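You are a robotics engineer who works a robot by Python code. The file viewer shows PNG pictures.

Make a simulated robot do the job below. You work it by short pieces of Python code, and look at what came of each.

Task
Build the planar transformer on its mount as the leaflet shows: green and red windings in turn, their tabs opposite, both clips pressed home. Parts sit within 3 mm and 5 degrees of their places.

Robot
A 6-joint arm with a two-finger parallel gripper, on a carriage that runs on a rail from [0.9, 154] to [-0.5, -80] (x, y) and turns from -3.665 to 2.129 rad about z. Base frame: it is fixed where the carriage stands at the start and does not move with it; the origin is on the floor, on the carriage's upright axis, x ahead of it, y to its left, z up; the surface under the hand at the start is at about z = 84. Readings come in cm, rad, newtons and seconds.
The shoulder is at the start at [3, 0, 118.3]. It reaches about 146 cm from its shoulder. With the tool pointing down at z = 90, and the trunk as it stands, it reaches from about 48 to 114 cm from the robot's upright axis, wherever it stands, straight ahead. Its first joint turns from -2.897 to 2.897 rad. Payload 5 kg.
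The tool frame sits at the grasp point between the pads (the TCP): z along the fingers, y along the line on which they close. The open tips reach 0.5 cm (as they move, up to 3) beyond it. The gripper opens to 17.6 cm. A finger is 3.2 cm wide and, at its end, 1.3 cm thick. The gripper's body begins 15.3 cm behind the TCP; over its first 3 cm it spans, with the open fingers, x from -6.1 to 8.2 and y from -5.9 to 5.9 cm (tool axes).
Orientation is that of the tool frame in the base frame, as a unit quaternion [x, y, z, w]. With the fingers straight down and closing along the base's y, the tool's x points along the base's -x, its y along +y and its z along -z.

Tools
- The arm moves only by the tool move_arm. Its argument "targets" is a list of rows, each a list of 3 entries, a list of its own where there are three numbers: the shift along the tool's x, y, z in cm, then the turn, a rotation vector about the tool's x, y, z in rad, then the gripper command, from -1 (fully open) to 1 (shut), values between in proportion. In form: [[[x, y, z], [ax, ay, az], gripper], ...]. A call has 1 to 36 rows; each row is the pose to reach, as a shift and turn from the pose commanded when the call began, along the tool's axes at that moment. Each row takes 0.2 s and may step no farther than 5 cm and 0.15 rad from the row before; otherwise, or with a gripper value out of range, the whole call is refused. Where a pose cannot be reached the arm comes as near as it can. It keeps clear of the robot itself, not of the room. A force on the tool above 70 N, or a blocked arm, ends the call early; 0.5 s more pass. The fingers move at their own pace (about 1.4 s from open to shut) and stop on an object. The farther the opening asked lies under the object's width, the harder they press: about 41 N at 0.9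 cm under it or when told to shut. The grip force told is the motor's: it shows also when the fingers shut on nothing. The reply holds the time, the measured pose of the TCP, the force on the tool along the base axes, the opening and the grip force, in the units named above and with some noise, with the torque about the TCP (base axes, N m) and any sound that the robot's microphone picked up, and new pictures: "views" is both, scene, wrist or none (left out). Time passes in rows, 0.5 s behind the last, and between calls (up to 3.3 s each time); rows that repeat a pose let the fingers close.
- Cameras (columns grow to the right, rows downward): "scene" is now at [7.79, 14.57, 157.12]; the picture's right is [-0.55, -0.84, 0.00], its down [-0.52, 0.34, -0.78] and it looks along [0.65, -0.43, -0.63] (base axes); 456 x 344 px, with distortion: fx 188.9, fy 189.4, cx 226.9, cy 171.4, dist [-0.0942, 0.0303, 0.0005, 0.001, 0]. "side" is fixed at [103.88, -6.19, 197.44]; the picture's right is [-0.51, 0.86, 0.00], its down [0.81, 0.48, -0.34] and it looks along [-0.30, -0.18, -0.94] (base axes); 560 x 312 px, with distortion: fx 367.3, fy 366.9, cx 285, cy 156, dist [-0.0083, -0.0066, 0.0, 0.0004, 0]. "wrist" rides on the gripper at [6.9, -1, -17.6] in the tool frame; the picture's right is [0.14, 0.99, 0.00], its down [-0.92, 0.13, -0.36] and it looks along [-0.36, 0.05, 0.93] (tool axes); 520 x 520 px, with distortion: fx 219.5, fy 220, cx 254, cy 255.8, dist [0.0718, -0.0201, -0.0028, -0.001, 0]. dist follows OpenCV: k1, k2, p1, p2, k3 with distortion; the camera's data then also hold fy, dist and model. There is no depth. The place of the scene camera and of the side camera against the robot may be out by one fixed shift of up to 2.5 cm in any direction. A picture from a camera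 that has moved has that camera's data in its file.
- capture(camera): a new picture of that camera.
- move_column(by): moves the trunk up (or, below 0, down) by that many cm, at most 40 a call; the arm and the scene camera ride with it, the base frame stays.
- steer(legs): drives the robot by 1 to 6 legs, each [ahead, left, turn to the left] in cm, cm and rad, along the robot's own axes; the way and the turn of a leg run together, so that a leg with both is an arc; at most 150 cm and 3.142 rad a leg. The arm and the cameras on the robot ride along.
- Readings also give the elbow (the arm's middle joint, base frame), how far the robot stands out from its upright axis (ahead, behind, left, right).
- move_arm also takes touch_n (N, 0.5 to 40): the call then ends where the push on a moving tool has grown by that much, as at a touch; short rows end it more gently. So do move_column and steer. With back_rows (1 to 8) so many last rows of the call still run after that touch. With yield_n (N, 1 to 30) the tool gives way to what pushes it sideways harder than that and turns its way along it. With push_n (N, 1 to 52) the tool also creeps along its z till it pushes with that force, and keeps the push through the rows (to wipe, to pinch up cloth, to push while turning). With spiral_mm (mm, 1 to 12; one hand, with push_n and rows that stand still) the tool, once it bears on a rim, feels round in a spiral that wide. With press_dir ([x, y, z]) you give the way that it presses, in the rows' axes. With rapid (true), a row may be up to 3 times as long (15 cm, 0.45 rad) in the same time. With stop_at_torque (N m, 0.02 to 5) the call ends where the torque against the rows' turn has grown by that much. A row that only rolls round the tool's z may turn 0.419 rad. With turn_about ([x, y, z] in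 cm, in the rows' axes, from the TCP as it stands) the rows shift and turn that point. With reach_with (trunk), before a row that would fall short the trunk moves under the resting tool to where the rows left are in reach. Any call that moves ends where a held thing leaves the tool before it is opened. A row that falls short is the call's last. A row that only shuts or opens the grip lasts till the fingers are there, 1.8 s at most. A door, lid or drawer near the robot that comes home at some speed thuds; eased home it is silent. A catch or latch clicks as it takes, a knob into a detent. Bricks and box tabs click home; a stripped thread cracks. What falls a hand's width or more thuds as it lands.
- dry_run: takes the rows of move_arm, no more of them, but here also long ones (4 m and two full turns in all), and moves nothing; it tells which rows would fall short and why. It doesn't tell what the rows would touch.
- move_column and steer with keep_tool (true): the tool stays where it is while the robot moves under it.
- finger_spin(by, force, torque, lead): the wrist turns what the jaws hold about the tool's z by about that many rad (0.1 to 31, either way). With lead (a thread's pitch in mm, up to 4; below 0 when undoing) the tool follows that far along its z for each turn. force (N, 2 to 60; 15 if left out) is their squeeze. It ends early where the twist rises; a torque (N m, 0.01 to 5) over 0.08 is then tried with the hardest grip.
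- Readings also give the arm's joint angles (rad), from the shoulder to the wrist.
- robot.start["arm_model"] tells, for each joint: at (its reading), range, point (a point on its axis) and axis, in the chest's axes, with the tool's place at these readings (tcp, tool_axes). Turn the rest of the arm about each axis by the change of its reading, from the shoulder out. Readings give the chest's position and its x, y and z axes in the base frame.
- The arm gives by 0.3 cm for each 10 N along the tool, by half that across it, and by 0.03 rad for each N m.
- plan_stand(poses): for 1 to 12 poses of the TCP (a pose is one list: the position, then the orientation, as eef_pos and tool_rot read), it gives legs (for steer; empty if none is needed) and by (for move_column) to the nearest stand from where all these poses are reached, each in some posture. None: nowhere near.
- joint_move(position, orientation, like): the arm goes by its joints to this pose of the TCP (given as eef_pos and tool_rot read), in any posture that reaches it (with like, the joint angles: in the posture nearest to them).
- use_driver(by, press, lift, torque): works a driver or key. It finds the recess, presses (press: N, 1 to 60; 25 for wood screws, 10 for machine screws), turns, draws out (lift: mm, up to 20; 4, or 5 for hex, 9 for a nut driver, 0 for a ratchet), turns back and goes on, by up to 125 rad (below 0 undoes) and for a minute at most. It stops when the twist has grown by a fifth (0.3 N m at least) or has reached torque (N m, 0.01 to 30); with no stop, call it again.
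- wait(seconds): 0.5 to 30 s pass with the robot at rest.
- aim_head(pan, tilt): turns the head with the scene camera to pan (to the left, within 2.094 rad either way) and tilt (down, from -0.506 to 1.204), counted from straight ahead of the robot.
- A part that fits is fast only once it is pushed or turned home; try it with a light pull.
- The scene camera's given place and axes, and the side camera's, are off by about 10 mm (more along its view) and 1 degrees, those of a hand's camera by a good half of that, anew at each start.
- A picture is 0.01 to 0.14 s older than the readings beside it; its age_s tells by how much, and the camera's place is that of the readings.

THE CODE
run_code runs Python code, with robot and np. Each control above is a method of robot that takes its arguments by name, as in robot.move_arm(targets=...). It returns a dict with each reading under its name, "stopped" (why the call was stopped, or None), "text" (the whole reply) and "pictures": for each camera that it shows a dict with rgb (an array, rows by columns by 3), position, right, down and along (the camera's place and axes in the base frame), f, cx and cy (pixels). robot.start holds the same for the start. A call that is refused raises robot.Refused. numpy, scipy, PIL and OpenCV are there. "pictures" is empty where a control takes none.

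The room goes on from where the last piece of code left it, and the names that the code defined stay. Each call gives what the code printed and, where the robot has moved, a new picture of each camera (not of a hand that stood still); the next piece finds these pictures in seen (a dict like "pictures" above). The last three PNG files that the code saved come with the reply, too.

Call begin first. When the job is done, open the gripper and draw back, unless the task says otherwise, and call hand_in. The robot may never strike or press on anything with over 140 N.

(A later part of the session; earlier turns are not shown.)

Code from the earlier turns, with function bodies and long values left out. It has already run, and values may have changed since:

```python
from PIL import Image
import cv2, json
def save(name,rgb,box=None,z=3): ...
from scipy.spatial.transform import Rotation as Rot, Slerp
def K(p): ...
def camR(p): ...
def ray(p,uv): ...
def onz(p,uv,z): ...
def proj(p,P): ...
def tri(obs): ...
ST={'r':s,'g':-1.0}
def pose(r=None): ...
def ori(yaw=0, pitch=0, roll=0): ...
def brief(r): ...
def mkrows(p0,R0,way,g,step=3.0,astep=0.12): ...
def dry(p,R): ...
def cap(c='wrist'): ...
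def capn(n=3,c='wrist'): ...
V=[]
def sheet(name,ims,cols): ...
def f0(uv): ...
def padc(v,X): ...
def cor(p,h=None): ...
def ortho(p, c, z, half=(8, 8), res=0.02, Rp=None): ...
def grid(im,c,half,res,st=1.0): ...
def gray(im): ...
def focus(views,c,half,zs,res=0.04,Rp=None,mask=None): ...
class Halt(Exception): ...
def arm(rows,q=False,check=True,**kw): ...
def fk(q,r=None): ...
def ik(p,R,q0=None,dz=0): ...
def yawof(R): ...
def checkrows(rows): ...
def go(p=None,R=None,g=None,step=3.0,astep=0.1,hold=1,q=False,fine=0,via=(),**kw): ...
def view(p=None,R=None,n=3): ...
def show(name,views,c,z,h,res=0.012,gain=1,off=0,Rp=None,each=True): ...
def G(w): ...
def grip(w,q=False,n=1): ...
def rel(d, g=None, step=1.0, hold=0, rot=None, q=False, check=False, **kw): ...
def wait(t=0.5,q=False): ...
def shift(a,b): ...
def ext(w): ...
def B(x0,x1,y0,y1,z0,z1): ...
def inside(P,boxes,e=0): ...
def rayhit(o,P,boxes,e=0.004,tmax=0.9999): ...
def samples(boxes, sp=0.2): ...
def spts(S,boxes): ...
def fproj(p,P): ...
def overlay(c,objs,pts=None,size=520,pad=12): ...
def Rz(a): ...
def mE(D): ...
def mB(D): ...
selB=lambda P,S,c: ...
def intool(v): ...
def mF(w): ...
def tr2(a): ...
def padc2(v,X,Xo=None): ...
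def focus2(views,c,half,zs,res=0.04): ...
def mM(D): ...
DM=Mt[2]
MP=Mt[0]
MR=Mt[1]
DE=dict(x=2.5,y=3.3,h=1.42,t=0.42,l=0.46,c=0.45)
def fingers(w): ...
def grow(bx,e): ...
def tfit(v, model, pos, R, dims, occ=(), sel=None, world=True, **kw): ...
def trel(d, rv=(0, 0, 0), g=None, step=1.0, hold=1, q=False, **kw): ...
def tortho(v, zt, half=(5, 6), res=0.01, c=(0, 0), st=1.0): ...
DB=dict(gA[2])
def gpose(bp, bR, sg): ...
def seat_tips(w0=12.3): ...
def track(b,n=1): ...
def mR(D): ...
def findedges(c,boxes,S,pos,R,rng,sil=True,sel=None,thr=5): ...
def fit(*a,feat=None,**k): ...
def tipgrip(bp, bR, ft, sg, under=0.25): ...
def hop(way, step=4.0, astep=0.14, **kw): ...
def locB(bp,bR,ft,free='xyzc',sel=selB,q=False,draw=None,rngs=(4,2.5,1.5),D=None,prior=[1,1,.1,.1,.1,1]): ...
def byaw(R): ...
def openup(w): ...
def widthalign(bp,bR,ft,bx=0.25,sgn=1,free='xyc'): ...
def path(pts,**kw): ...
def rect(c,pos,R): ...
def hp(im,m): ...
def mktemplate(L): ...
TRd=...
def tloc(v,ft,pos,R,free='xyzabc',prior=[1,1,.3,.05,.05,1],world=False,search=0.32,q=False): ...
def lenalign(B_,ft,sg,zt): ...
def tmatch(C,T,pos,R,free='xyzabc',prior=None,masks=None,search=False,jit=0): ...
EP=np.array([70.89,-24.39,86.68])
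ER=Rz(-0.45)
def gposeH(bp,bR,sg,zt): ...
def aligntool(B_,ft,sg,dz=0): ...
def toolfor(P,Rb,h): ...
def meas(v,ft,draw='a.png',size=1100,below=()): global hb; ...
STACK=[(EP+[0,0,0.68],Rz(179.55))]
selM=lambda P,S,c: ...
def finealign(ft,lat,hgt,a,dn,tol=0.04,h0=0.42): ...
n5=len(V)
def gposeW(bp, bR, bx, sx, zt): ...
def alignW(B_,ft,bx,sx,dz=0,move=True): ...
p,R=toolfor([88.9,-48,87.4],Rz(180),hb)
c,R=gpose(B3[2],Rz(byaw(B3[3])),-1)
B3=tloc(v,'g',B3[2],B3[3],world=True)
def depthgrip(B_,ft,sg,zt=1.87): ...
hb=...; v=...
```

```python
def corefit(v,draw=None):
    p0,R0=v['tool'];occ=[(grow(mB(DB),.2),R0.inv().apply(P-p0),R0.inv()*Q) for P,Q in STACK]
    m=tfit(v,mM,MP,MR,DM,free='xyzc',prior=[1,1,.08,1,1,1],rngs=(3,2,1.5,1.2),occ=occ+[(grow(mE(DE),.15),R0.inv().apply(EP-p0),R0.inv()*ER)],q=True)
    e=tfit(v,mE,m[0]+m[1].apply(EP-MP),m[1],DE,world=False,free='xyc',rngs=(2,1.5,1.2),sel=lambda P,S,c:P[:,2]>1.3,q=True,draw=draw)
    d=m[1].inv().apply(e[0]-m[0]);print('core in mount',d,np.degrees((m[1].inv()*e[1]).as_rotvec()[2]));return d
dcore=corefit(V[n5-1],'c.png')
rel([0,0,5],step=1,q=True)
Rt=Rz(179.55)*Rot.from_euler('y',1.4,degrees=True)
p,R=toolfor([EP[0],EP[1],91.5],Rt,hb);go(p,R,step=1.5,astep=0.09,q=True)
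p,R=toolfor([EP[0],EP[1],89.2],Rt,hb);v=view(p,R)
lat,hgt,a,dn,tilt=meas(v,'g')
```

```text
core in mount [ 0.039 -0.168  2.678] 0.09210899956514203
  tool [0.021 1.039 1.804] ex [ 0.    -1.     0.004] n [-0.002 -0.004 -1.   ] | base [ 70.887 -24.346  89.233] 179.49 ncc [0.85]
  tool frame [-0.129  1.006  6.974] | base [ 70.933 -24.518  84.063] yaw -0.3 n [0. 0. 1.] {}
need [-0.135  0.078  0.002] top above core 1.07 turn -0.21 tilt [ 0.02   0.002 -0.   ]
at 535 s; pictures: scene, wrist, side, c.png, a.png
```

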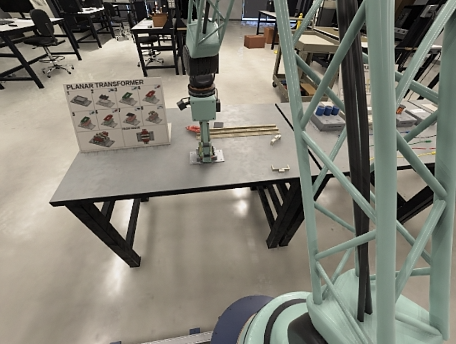

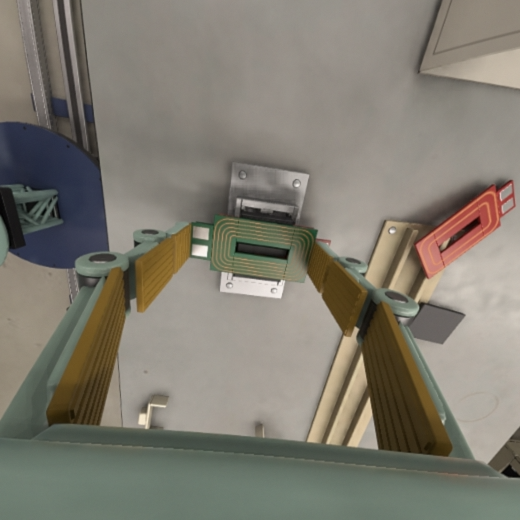

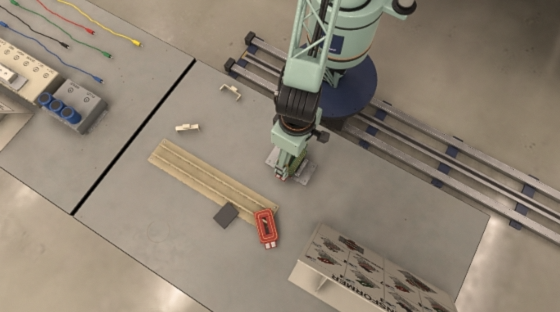

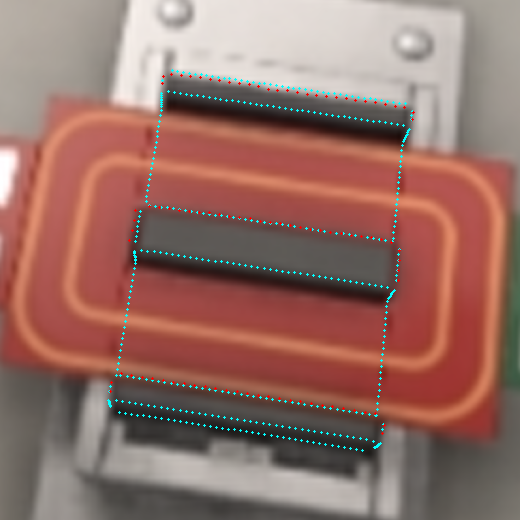

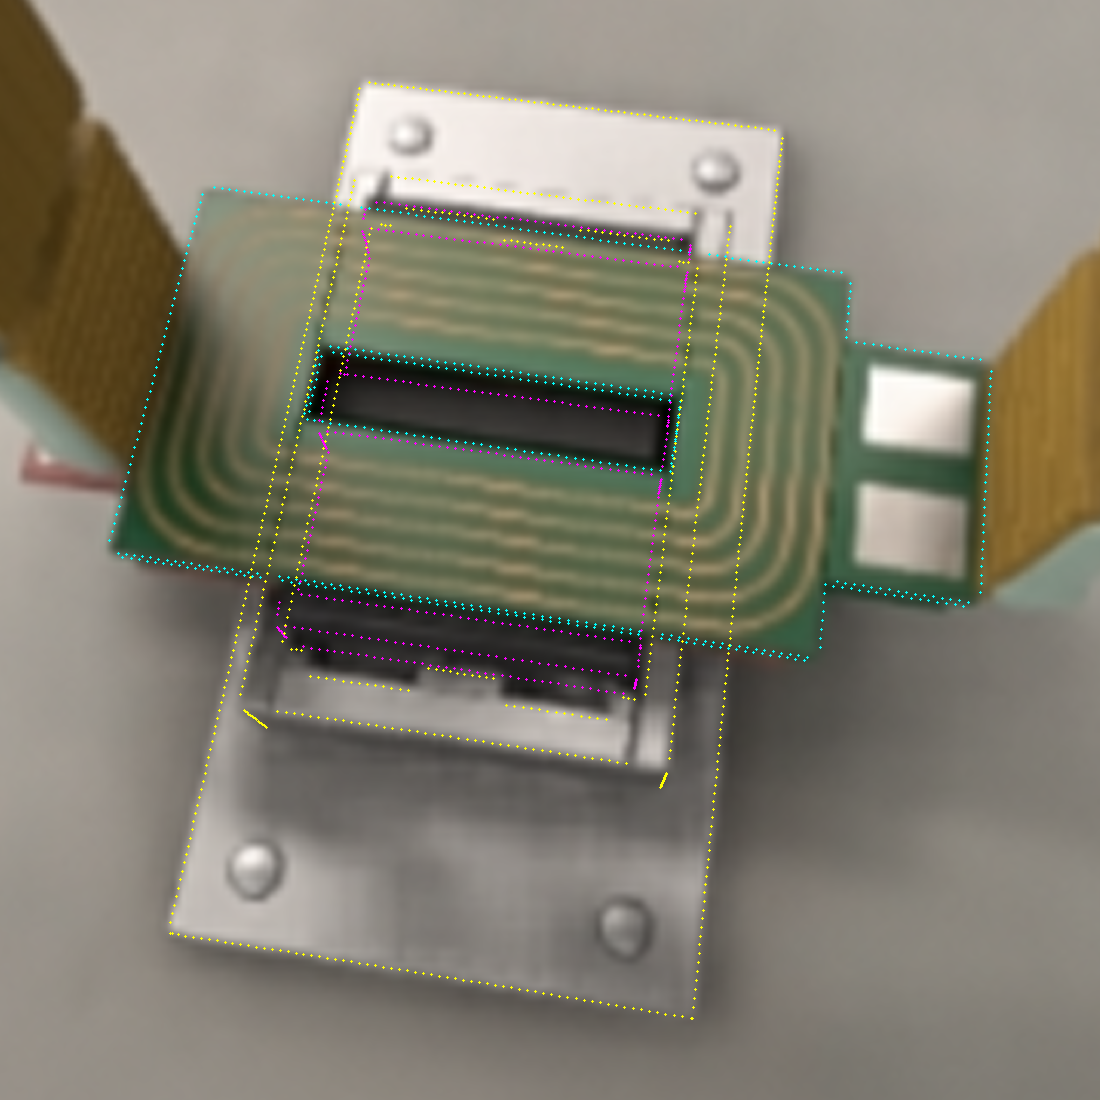

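```python
EP=MP+[0.03,-0.1,2.68]
lat,hgt,a,dn,tilt=meas(v,'g')
lat,hgt,a,dn=finealign('g',lat,hgt,a,dn,tol=0.06,h0=0.42)
```

```text
tool [0.021 1.039 1.804] ex [ 0.    -1.     0.004] n [-0.002 -0.004 -1.   ] | base [ 70.887 -24.346  89.233] 179.49 ncc [0.85]
  tool frame [-0.133  1.007  6.976] | base [ 70.934 -24.522  84.061] yaw -0.29 n [0. 0. 1.] {}
need [-0.275  0.079  0.002] top above core 1.07 turn -0.22 tilt [ 0.02   0.002 -0.   ]
  tool [0.021 1.039 1.803] ex [ 0.001 -1.     0.004] n [-0.002 -0.004 -1.   ] | base [ 70.997 -24.776  88.594] 179.48 ncc [0.87]
  tool frame [0.362 0.801 6.379] | base [ 70.833 -24.452  84.013] yaw -0.39 n [0. 0. 1.] {}
need [ 0.222 -0.136 -0.003] top above core 0.48 turn -0.14 tilt [ 0.02   0.002 -0.   ]
  tool [0.021 1.039 1.803] ex [ 0.001 -1.     0.004] n [-0.002 -0.004 -1.   ] | base [ 70.877 -24.596  88.654] 179.48 ncc [0.87]
  tool frame [0.143 0.969 6.361] | base [ 70.879 -24.493  84.095] yaw -0.35 n [0. 0. 1.] {}
need [0.003 0.031 0.   ] top above core 0.46 turn -0.18 tilt [ 0.02   0.002 -0.   ]
at 537 s; pictures: scene, wrist, side, a.png, b.png
```

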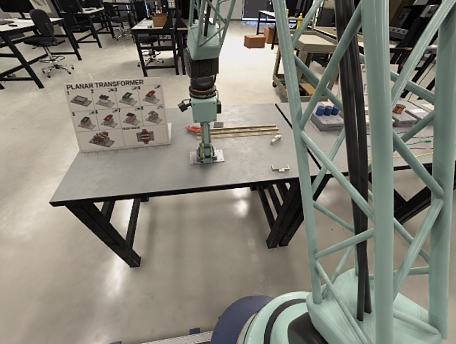

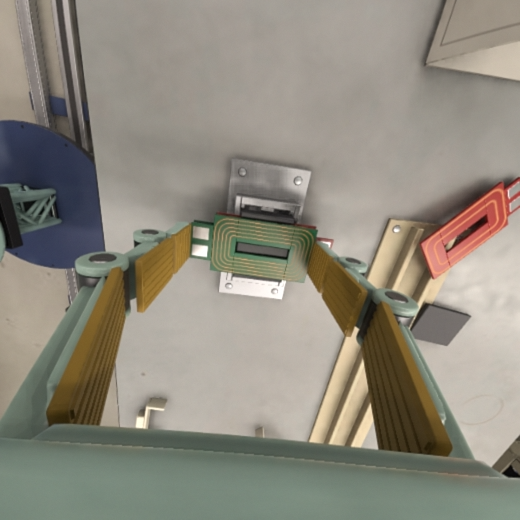

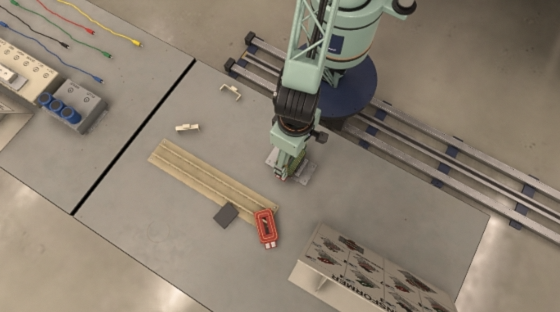

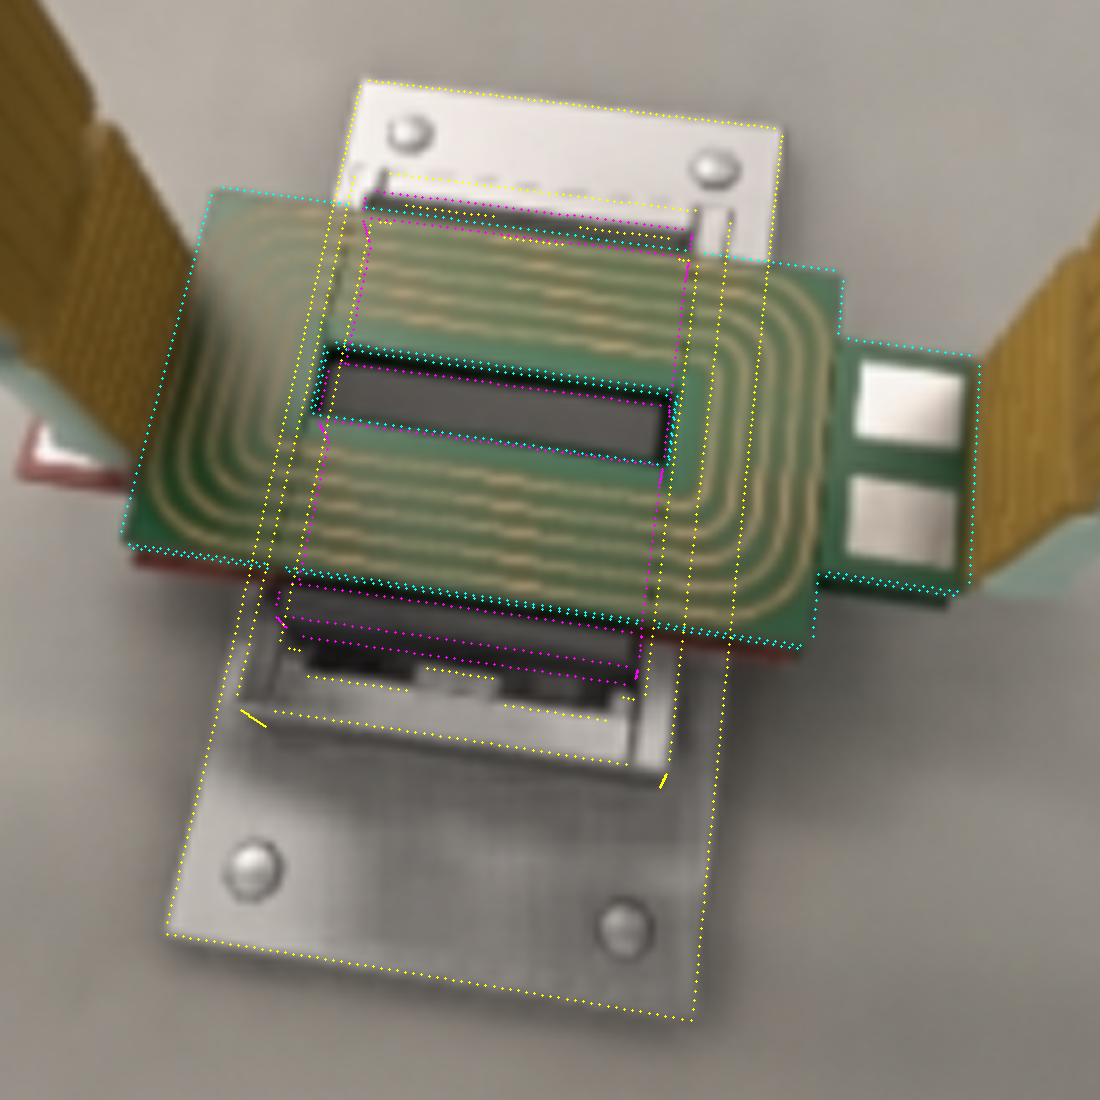

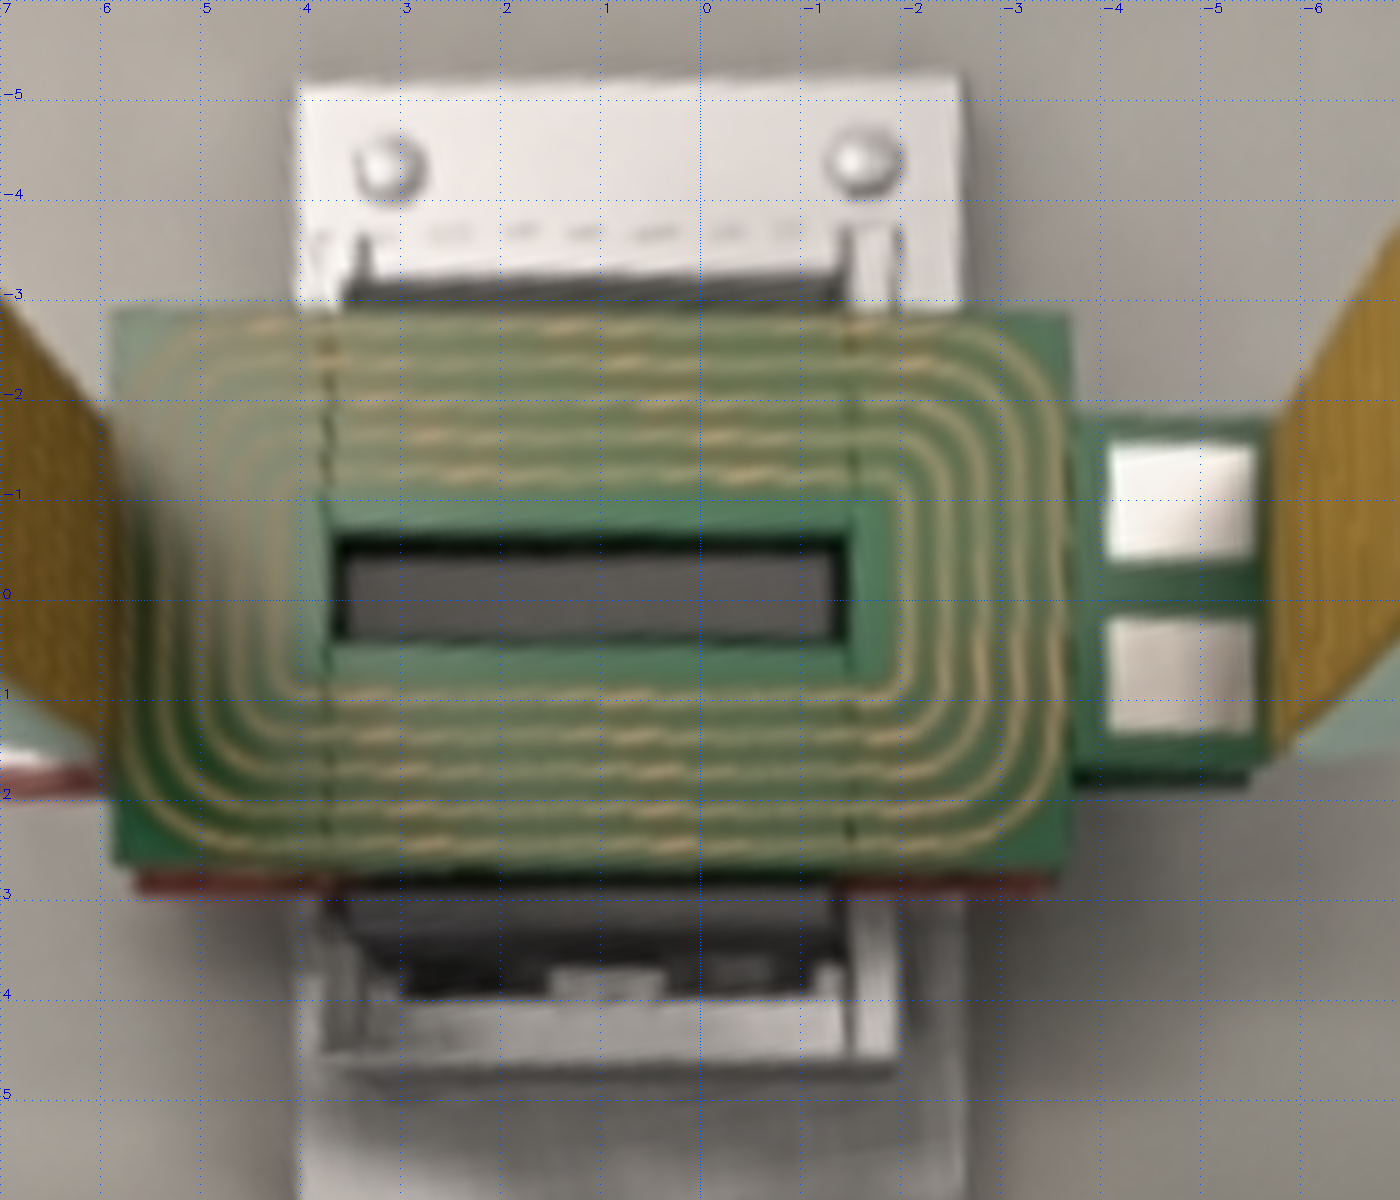

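```python
r=trel(dn*(hgt-0.22),step=0.08,touch_n=2,hold=1,q=True)
v=view(n=3);lat,hgt,a,dn,tilt=meas(v,'g')
if abs(lat[0])<0.09 and abs(lat[1])<0.1 and not r['stopped']:
    r=trel(lat*0.4+dn*(hgt-0.02),step=0.07,touch_n=2,hold=1);wait(0.6)
    v=view(n=3);lat,hgt,a,dn,tilt=meas(v,'g')
```

```text
t 538.5 pos [69.85, -24.68, 90.27] z [ 0.014 -0.003 -1.   ] yaw -90.5 F [0.1, 1.5, -0.9] T [0.02, 0.0, 0.04] open 11.41 ff 15.3 stop stopped in row 4: the force on the tool changed by as much as was asked; the commanded pose now lies on the row's line, as far along as the tool got {}
  ! ["stopped in row 4: the force on the tool changed by as much as was asked; the commanded pose now lies on the row's line, as far along as the tool got"]
  tool [0.021 1.039 1.801] ex [ 0.001 -1.     0.003] n [-0.003 -0.003 -1.   ] | base [ 70.914 -24.673  88.484] 179.46 ncc [0.85]
  tool frame [0.176 0.959 6.186] | base [ 70.898 -24.53   84.097] yaw -0.39 n [0. 0. 1.] {}
need [0.042 0.012 0.   ] top above core 0.29 turn -0.15 tilt [ 0.018  0.    -0.   ]
at 539 s; pictures: scene, wrist, side, a.png
```

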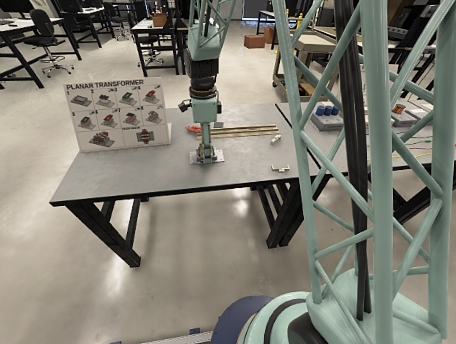

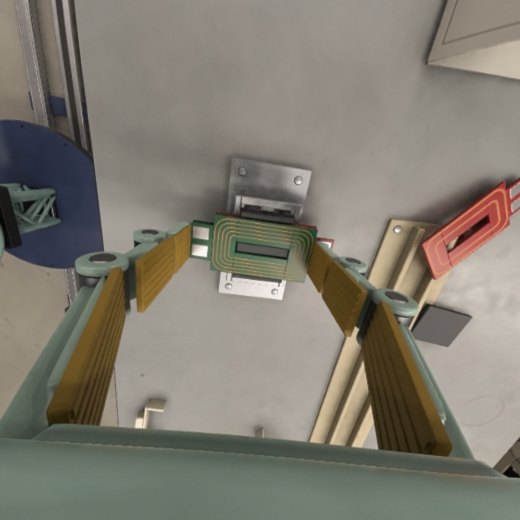

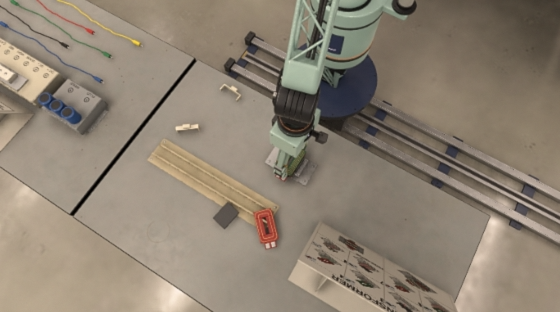

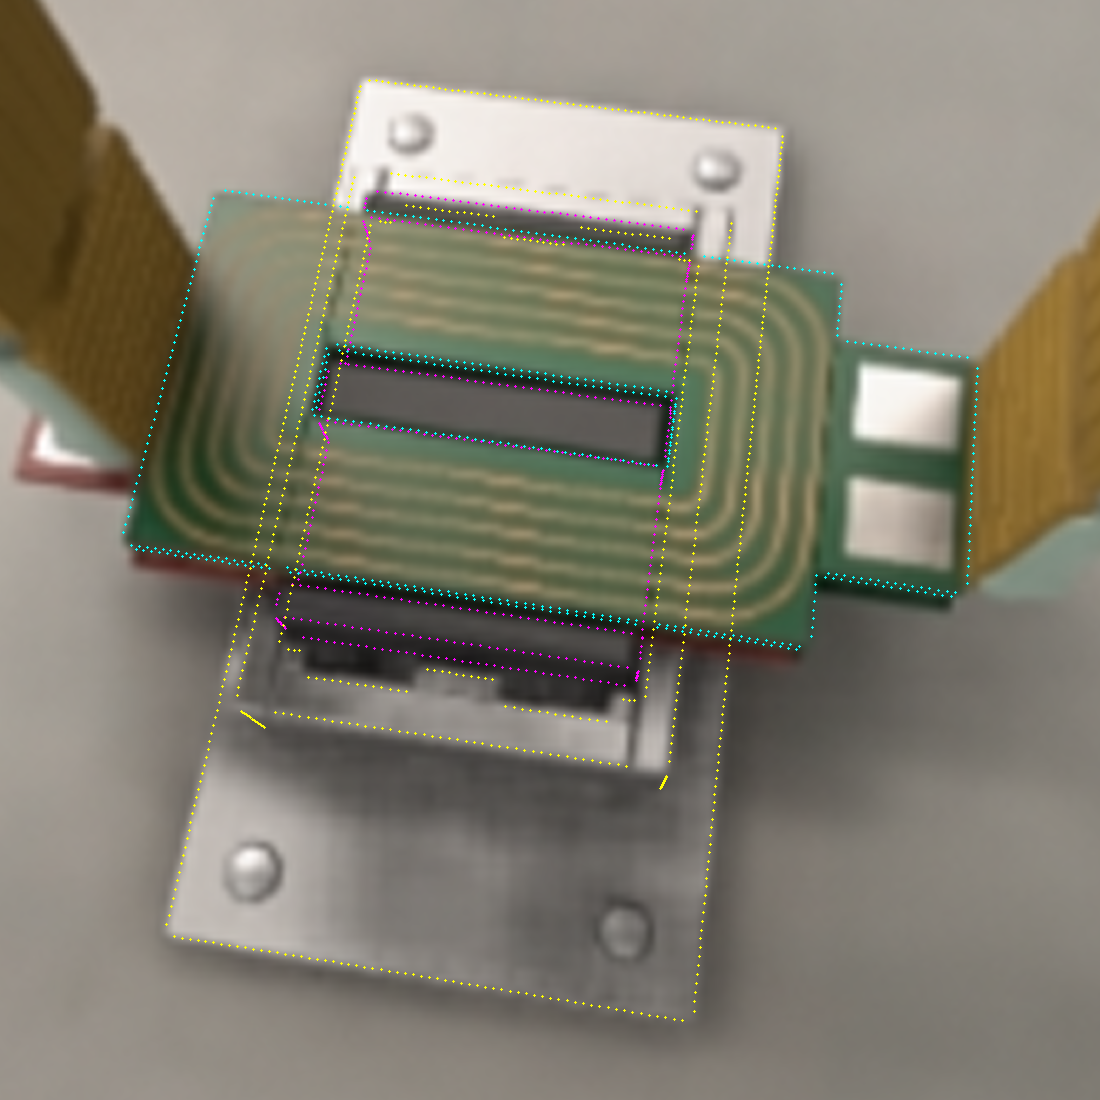

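```python
trel([0.08,0.0,0],q=True);wait(0.6)
r=trel(dn*0.24,step=0.06,touch_n=2.5,hold=1);wait(0.6)
v=view(n=3);lat,hgt,a,dn,tilt=meas(v,'g')
```

```text
t 540.0 pos [69.85, -24.68, 90.27] z [ 0.014 -0.003 -1.   ] yaw -90.5 F [0.4, 0.9, -0.6] T [0.05, 0.02, 0.02] open 11.41 ff 15.7 stop None {'mean force': [0.04, 0.93, -0.22]}
t 541.4 pos [69.96, -24.52, 90.0] z [ 0.016 -0.004 -1.   ] yaw -90.5 F [0.1, 0.6, -0.1] T [0.01, -0.01, 0.05] open 11.41 ff 15.9 stop None {}
t 542.0 pos [69.96, -24.51, 90.0] z [ 0.016 -0.004 -1.   ] yaw -90.5 F [-1.7, 0.0, -1.1] T [0.0, 0.03, -0.03] open 11.41 ff 15.3 stop None {'mean force': [-0.57, -0.01, -0.41]}
  tool [0.021 1.039 1.801] ex [ 0.001 -1.     0.003] n [-0.003 -0.003 -1.   ] | base [ 71.037 -24.505  88.216] 179.46 ncc [0.86]
  tool frame [0.081 0.855 5.936] | base [ 70.918 -24.462  84.078] yaw -0.36 n [0. 0. 1.] {}
need [-0.058 -0.089 -0.001] top above core 0.04 turn -0.19 tilt [ 0.019  0.002 -0.   ]
at 543 s; pictures: scene, wrist, side, a.png
```

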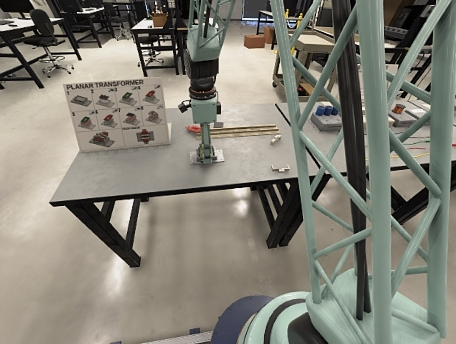

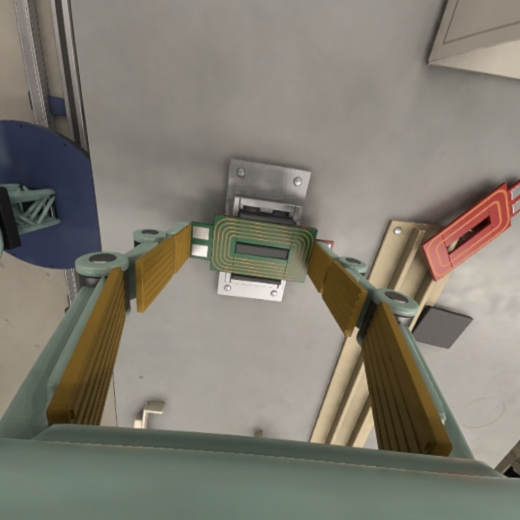

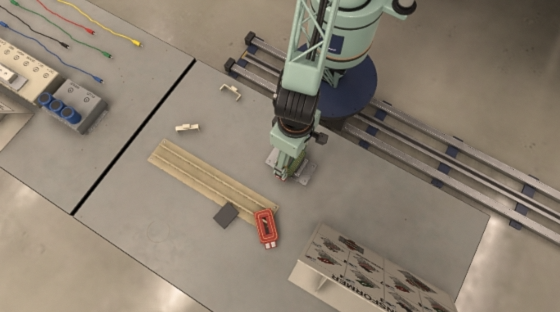

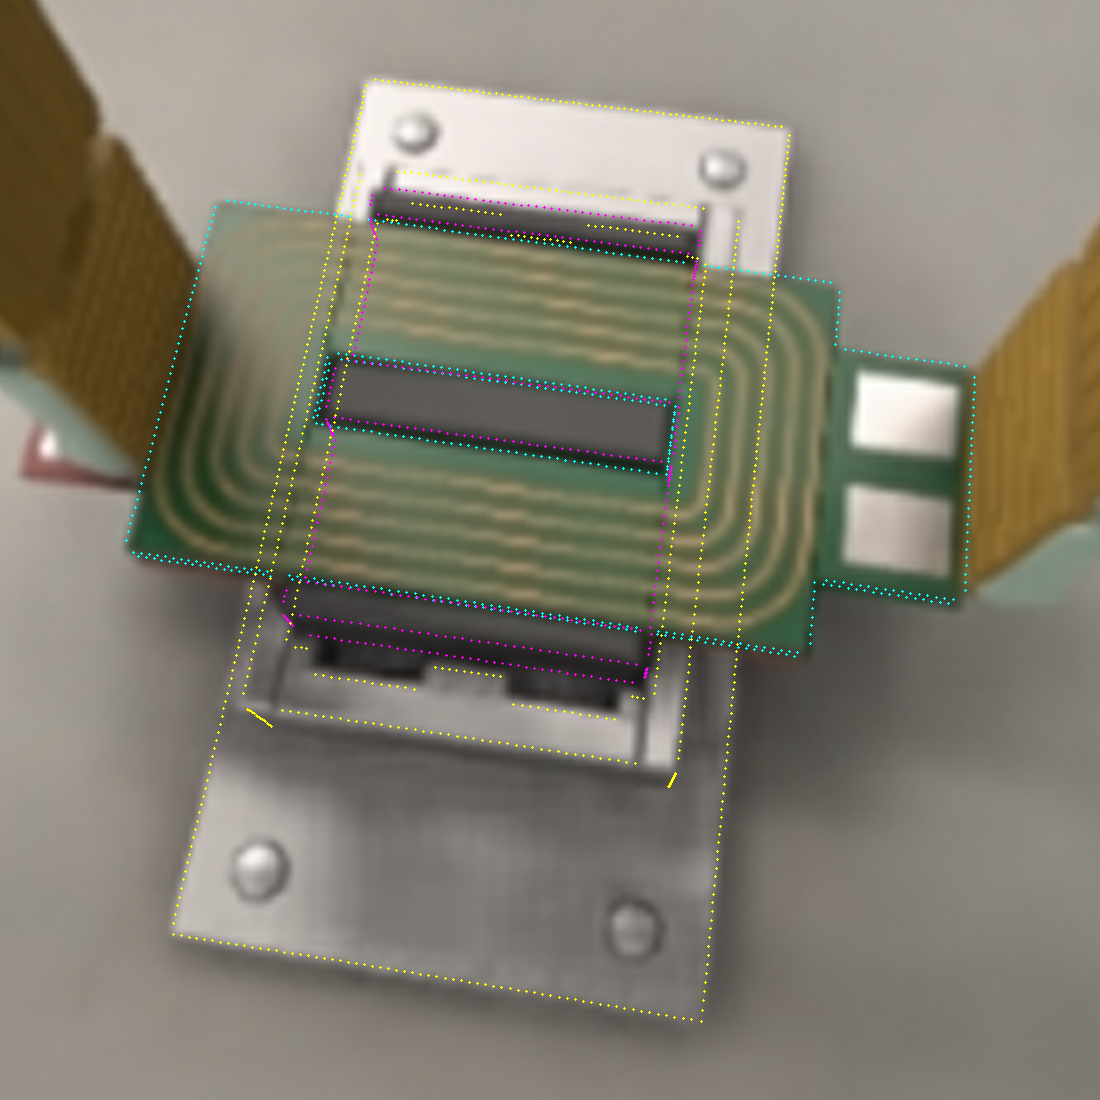

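```python
openup(12.6);wait(0.6)
v=view(n=2);b=tloc(v,'g',hb[0]+[0,0,.25],hb[1])
trel([0,0,-4.5],step=0.8,q=True)
v=view(n=3);g2=tloc(v,'g',b[2],b[3],world=True)
STACK.append((EP+[0,0,1.2],Rz(179.55)))
dcore=corefit(v,'a.png')
openup(9)
n6=len(V)
view([91,-27,94],ori(-30));view([93,-28,93],ori(40));view([94,-30,93],ori(110));view([93,-28,93],ori(165))
sheet('b.png',[v['rgb'] for v in V[n6:]],2)
```

```text
t 544.1 pos [69.96, -24.51, 90.0] z [ 0.016 -0.004 -1.   ] yaw -90.5 F [0.6, -1.2, 0.3] T [0.02, -0.02, 0.02] open 12.61 ff 0.0 stop None {'mean force': [-0.2, -0.07, -0.44]}
  tool [0.019 1.034 2.055] ex [-0.    -1.    -0.018] n [-0.01   0.018 -1.   ] | base [ 71.026 -24.509  87.961] 179.53 ncc [0.85]
  tool [0.2   1.219 6.62 ] ex [ 0.001 -1.    -0.021] n [-0.011  0.021 -1.   ] | base [ 70.933 -24.579  87.889] 179.48 ncc [0.89]
core in mount [ 0.053 -0.169  2.681] -0.1256337116106499
at 562 s; pictures: scene, wrist, side, a.png, b.png
```

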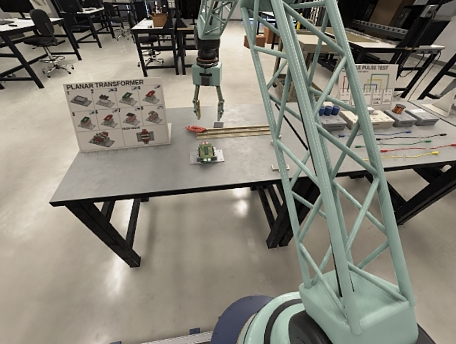

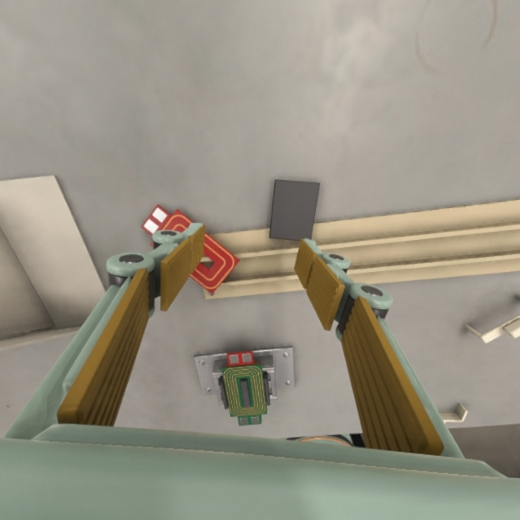

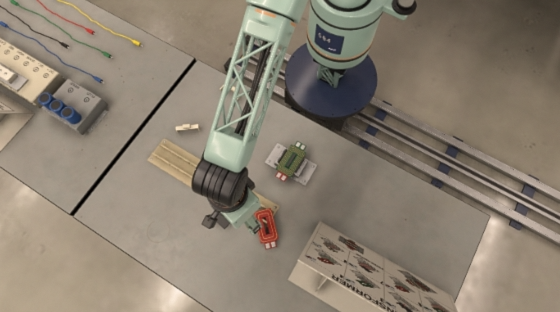

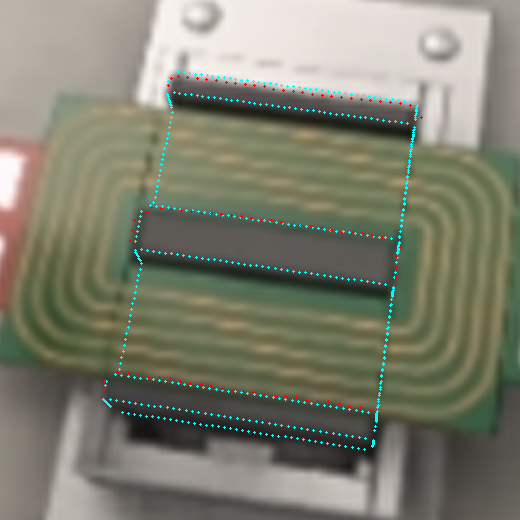

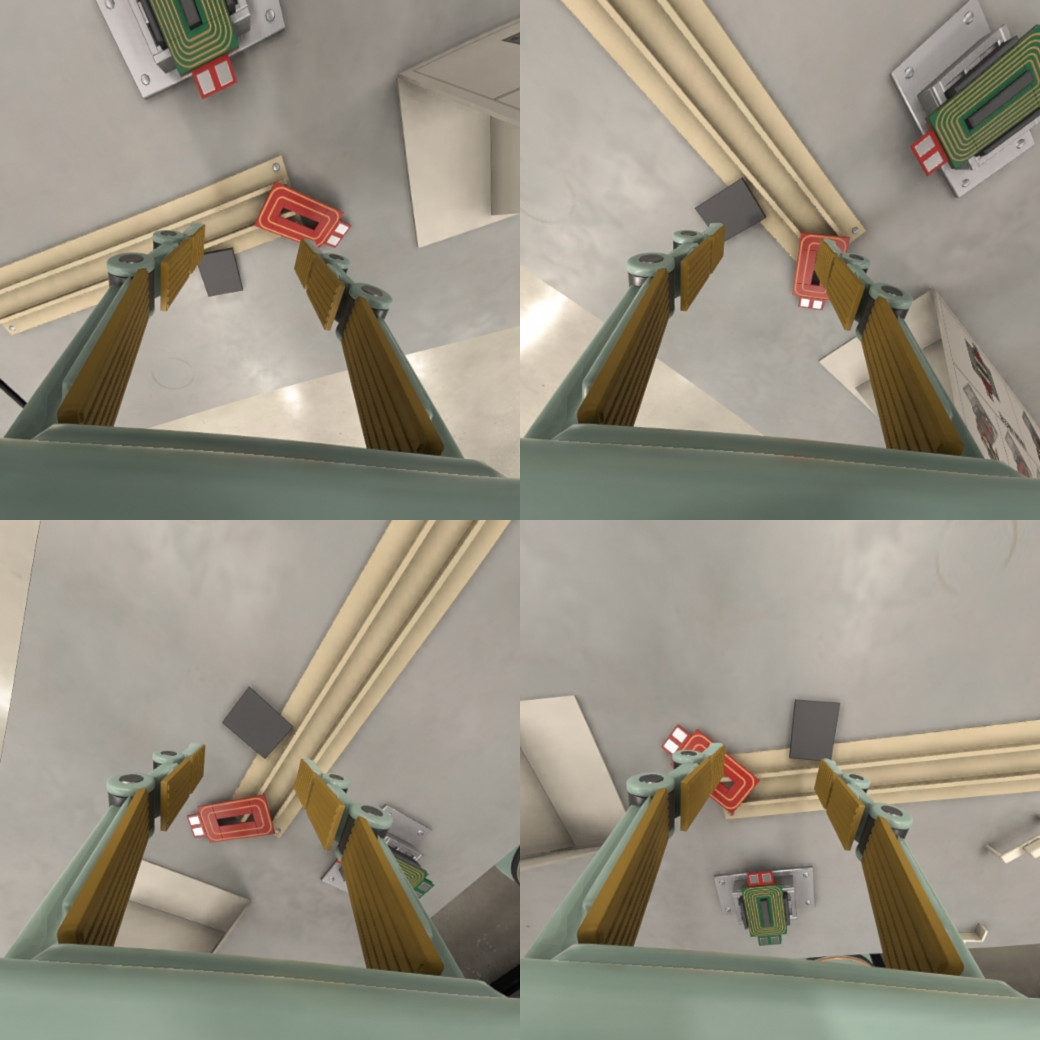

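```python
def pnp(v,obj,uv):
    c=cor(v);n,rv,tv,er=cv2.solvePnPGeneric(np.array(obj,float),np.array(uv,float),K(c),np.array(c['dist'],float),flags=cv2.SOLVEPNP_IPPE)
    Rc=Rot.from_matrix(camR(c));out=[(Rc.apply(t.ravel())+c['position'],Rc*Rot.from_rotvec(r_.ravel())) for r_,t in zip(rv,tv)]
    for p,R in out: print(p,byaw(R),R.as_matrix()[:,2])
    return out
o1=pnp(V[20],[(4.7,2.72,0),(4.7,-2.72,0),(-4.7,-2.72,0),(-4.7,2.72,0)],[(134,124),(181,119),(194,205),(149,208)])
p,R=max(o1,key=lambda t:t[1].as_matrix()[2,2])
VB=[V[20],V[6],V[n6],V[n6+2],V[0],V[2]]
rb=fit(VB,mB,p,R,DB,rngs=(7,4,2,1.5),sel=selB,feat='r',jit=0.08,draw='a.png')
a=tmatch([cor(v) for v in VB],TRd,rb[0],rb[1],jit=0.1,search=0.16);print(a[0],byaw(a[1]),a[1].as_matrix()[:,2],a[2],a[3])
rbp,rbR=a[0],a[1]
for p in[(4.7,2.7),(4.7,-2.7),(-4.7,2.7),(-4.7,-2.7),(6.7,1.7),(6.7,-1.7)]: print(p,rbp+rbR.apply([*p,0]))
def mP(D): return [B(-D['x'],D['x'],-D['y'],D['y'],-D['t'],0)]
DP=dict(x=2.5,y=3.3,t=0.45)
o2=pnp(V[n6+3],[(2.5,3.3,0),(2.5,-3.3,0),(-2.5,-3.3,0),(-2.5,3.3,0)],[(275,180),(270,238),(312,240),(319,183)])
p,R=max(o2,key=lambda t:t[1].as_matrix()[2,2])
VP=[V[n6+3],V[n6+2],V[20],V[6],V[22],V[19]]
pl=fit(VP,mP,p,R,DP,rngs=(7,4,2,1.5),feat='k',jit=0.08,draw='b.png',fd=('x','y','t'))
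for p in[(2.5,3.3),(2.5,-3.3),(-2.5,3.3),(-2.5,-3.3)]: print(p,pl[0]+pl[1].apply([*p,0]))
```

```text
[ 91.63  -20.932  85.432] 42.42294525167017 [ 0.15  -0.043  0.988]
[ 91.477 -21.319  85.486] 28.265530409230447 [ 0.16  -0.784  0.599]
pos [ 91.7   -20.961  85.804] yaw 45.16 n [0.231 0.032 0.972] {} med 0.2 1172
[ 91.687 -20.978  85.882] 45.178985582221074 [0.228 0.038 0.973] [0.98 0.98 0.94 0.97 0.87 0.97] [array([ 91.724, -20.955,  85.914]), array([ 91.653, -20.925,  85.811]), array([ 91.773, -21.013,  85.925]), array([ 91.678, -20.997,  85.871]), array([ 91.712, -20.995,  85.793]), array([ 91.585, -20.983,  85.975])]
(4.7, 2.7) [ 93.091 -15.77   85.347]
(4.7, -2.7) [ 96.789 -19.64   84.631]
(-4.7, 2.7) [ 86.586 -22.316  87.132]
(-4.7, -2.7) [ 90.283 -26.186  86.416]
(6.7, 1.7) [ 95.16  -15.094  84.835]
(6.7, -1.7) [ 97.488 -17.53   84.384]
[ 94.864 -33.145  84.369] 81.35882633434186 [-0.118 -0.129 -0.985]
[ 94.915 -33.133  84.364] 82.15977880674463 [-0.249 -0.192 -0.949]
pos [ 94.989 -32.982  84.574] yaw 79.1 n [-0.095 -0.001 -0.995] {'x': np.float64(2.509), 'y': np.float64(3.312), 't': np.float64(0.443)} med 0.072 708
(2.5, 3.3) [ 98.687 -31.155  84.218]
(2.5, -3.3) [ 92.237 -29.9    84.832]
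(-2.5, 3.3) [ 97.742 -36.064  84.316]
(-2.5, -3.3) [ 91.291 -34.809  84.93 ]
at 562 s; pictures: a.png, b.png
```

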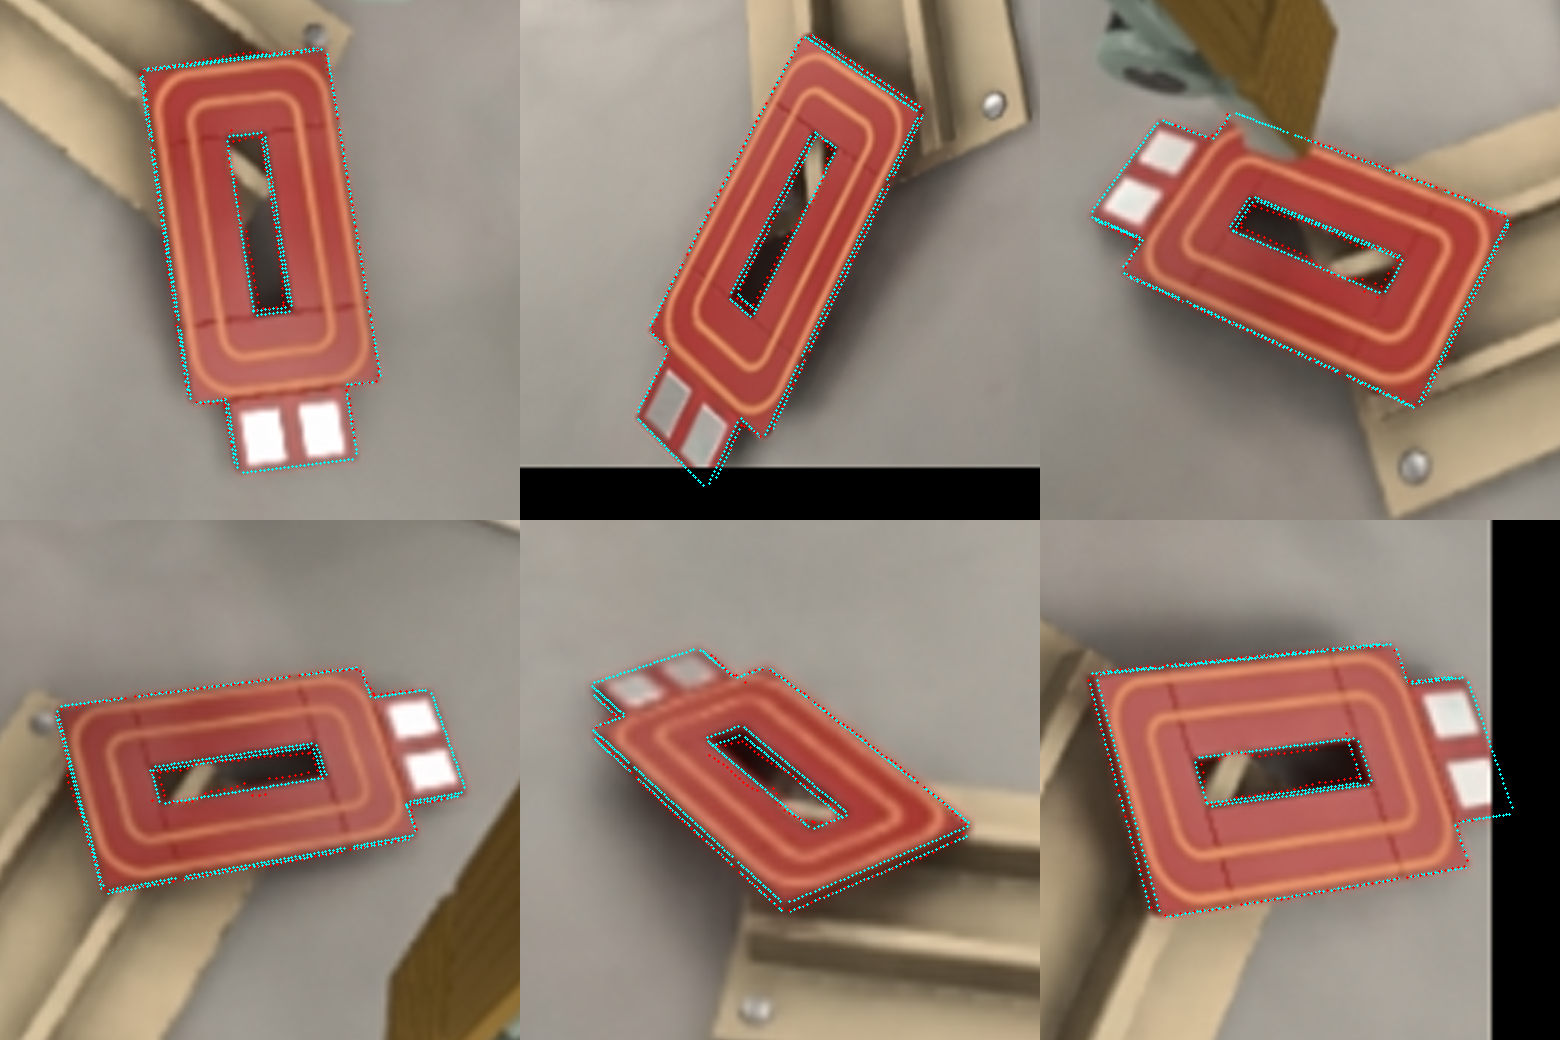

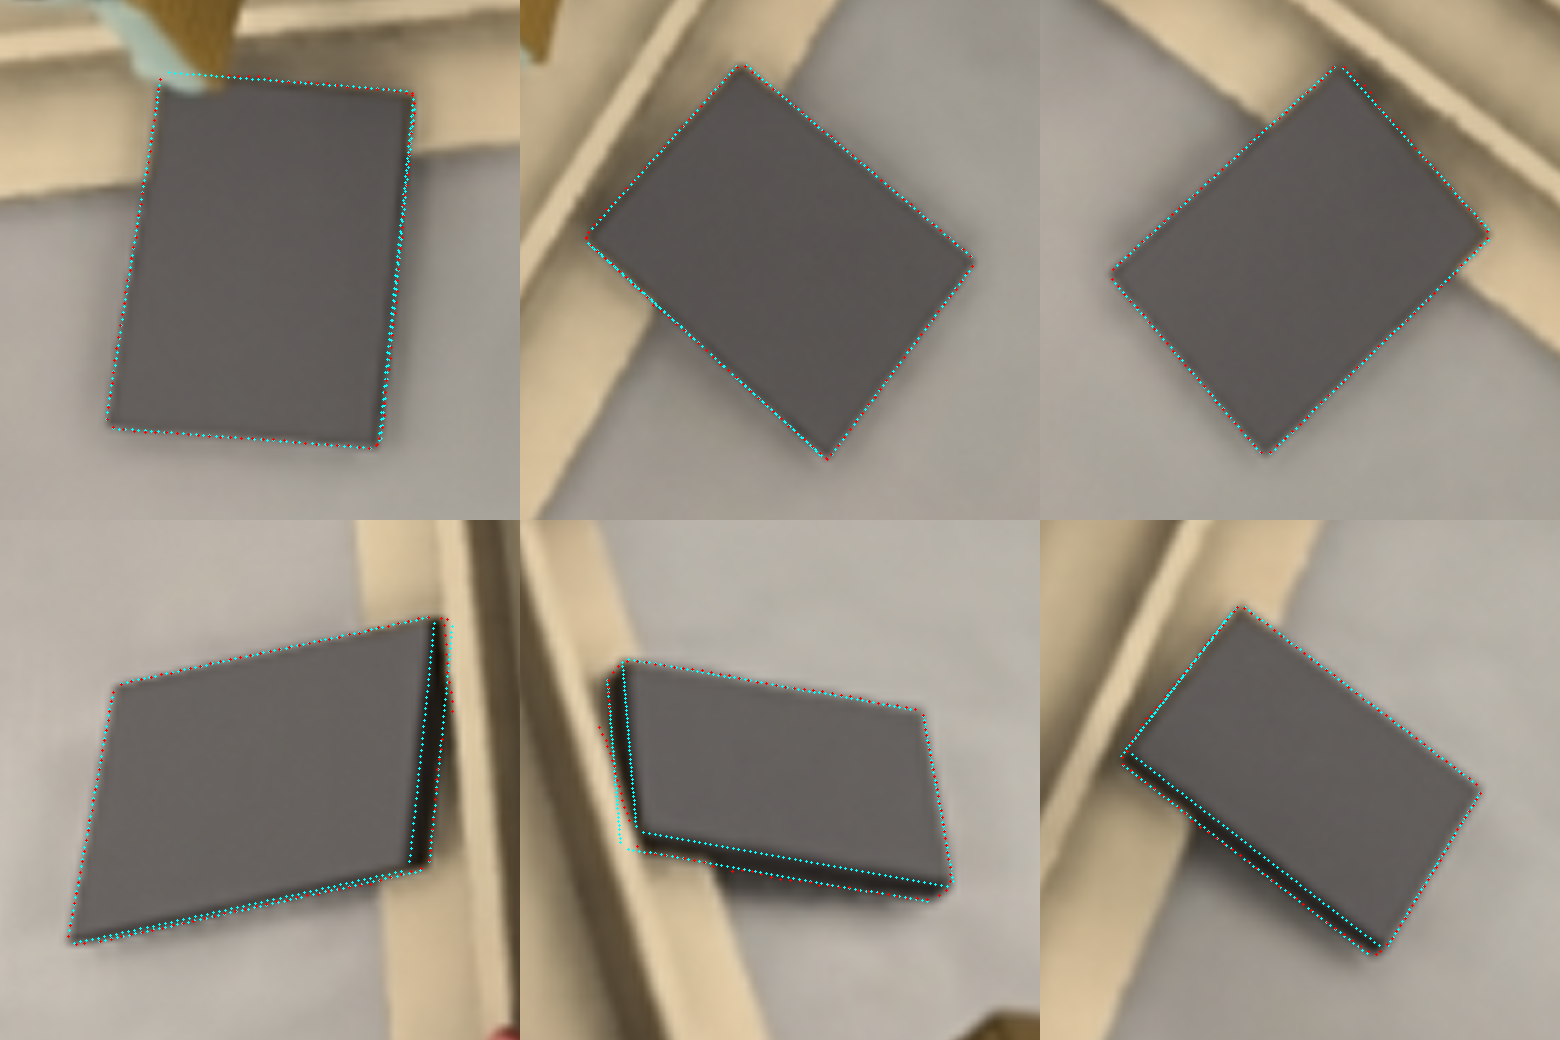

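```python
def gposeN(bp,bR,bx,sx,zt):
    x=sx*bR.apply([1,0,0]);z=-bR.apply([0,0,1]);y=np.cross(z,x)
    return bp+bR.apply([bx,0,0])-z*zt,Rot.from_matrix(np.stack([x,y,z],1))
go([92,-26,94],ori(100),q=True);go([92,-24,94],ori(45),q=True);openup(6.7)
c,R=gposeN(rbp,rbR,0.3,-1,7);go(c,R,q=True,step=1.5)
c,R=gposeN(rbp,rbR,0.3,-1,4.4);go(c,R,q=True,step=1)
B4=alignW((0,0,rbp,rbR),'r',0.3,-1,0.8)
B4=alignW(B4,'r',0.3,-1,move=False)
Image.fromarray(tortho(V[-1],B4[0][2],(8,6),0.014)).save('b.png')
```

```text
tool [0.352 0.004 4.426] ex [-1.    -0.002  0.003] n [-0.003 -0.002 -1.   ] | base [ 91.611 -20.979  85.969] 45.1 ncc [0.98]
   off [0.052 0.004 4.427] 0.0016764001582588693
  tool [ 0.283 -0.094  3.633] ex [-1.    -0.002  0.002] n [-0.002  0.001 -1.   ] | base [ 91.694 -20.826  85.935] 45.1 ncc [0.98]
   off [-0.017 -0.095  3.634] 0.0015441741667061456
at 572 s; pictures: scene, wrist, side, b.png
```

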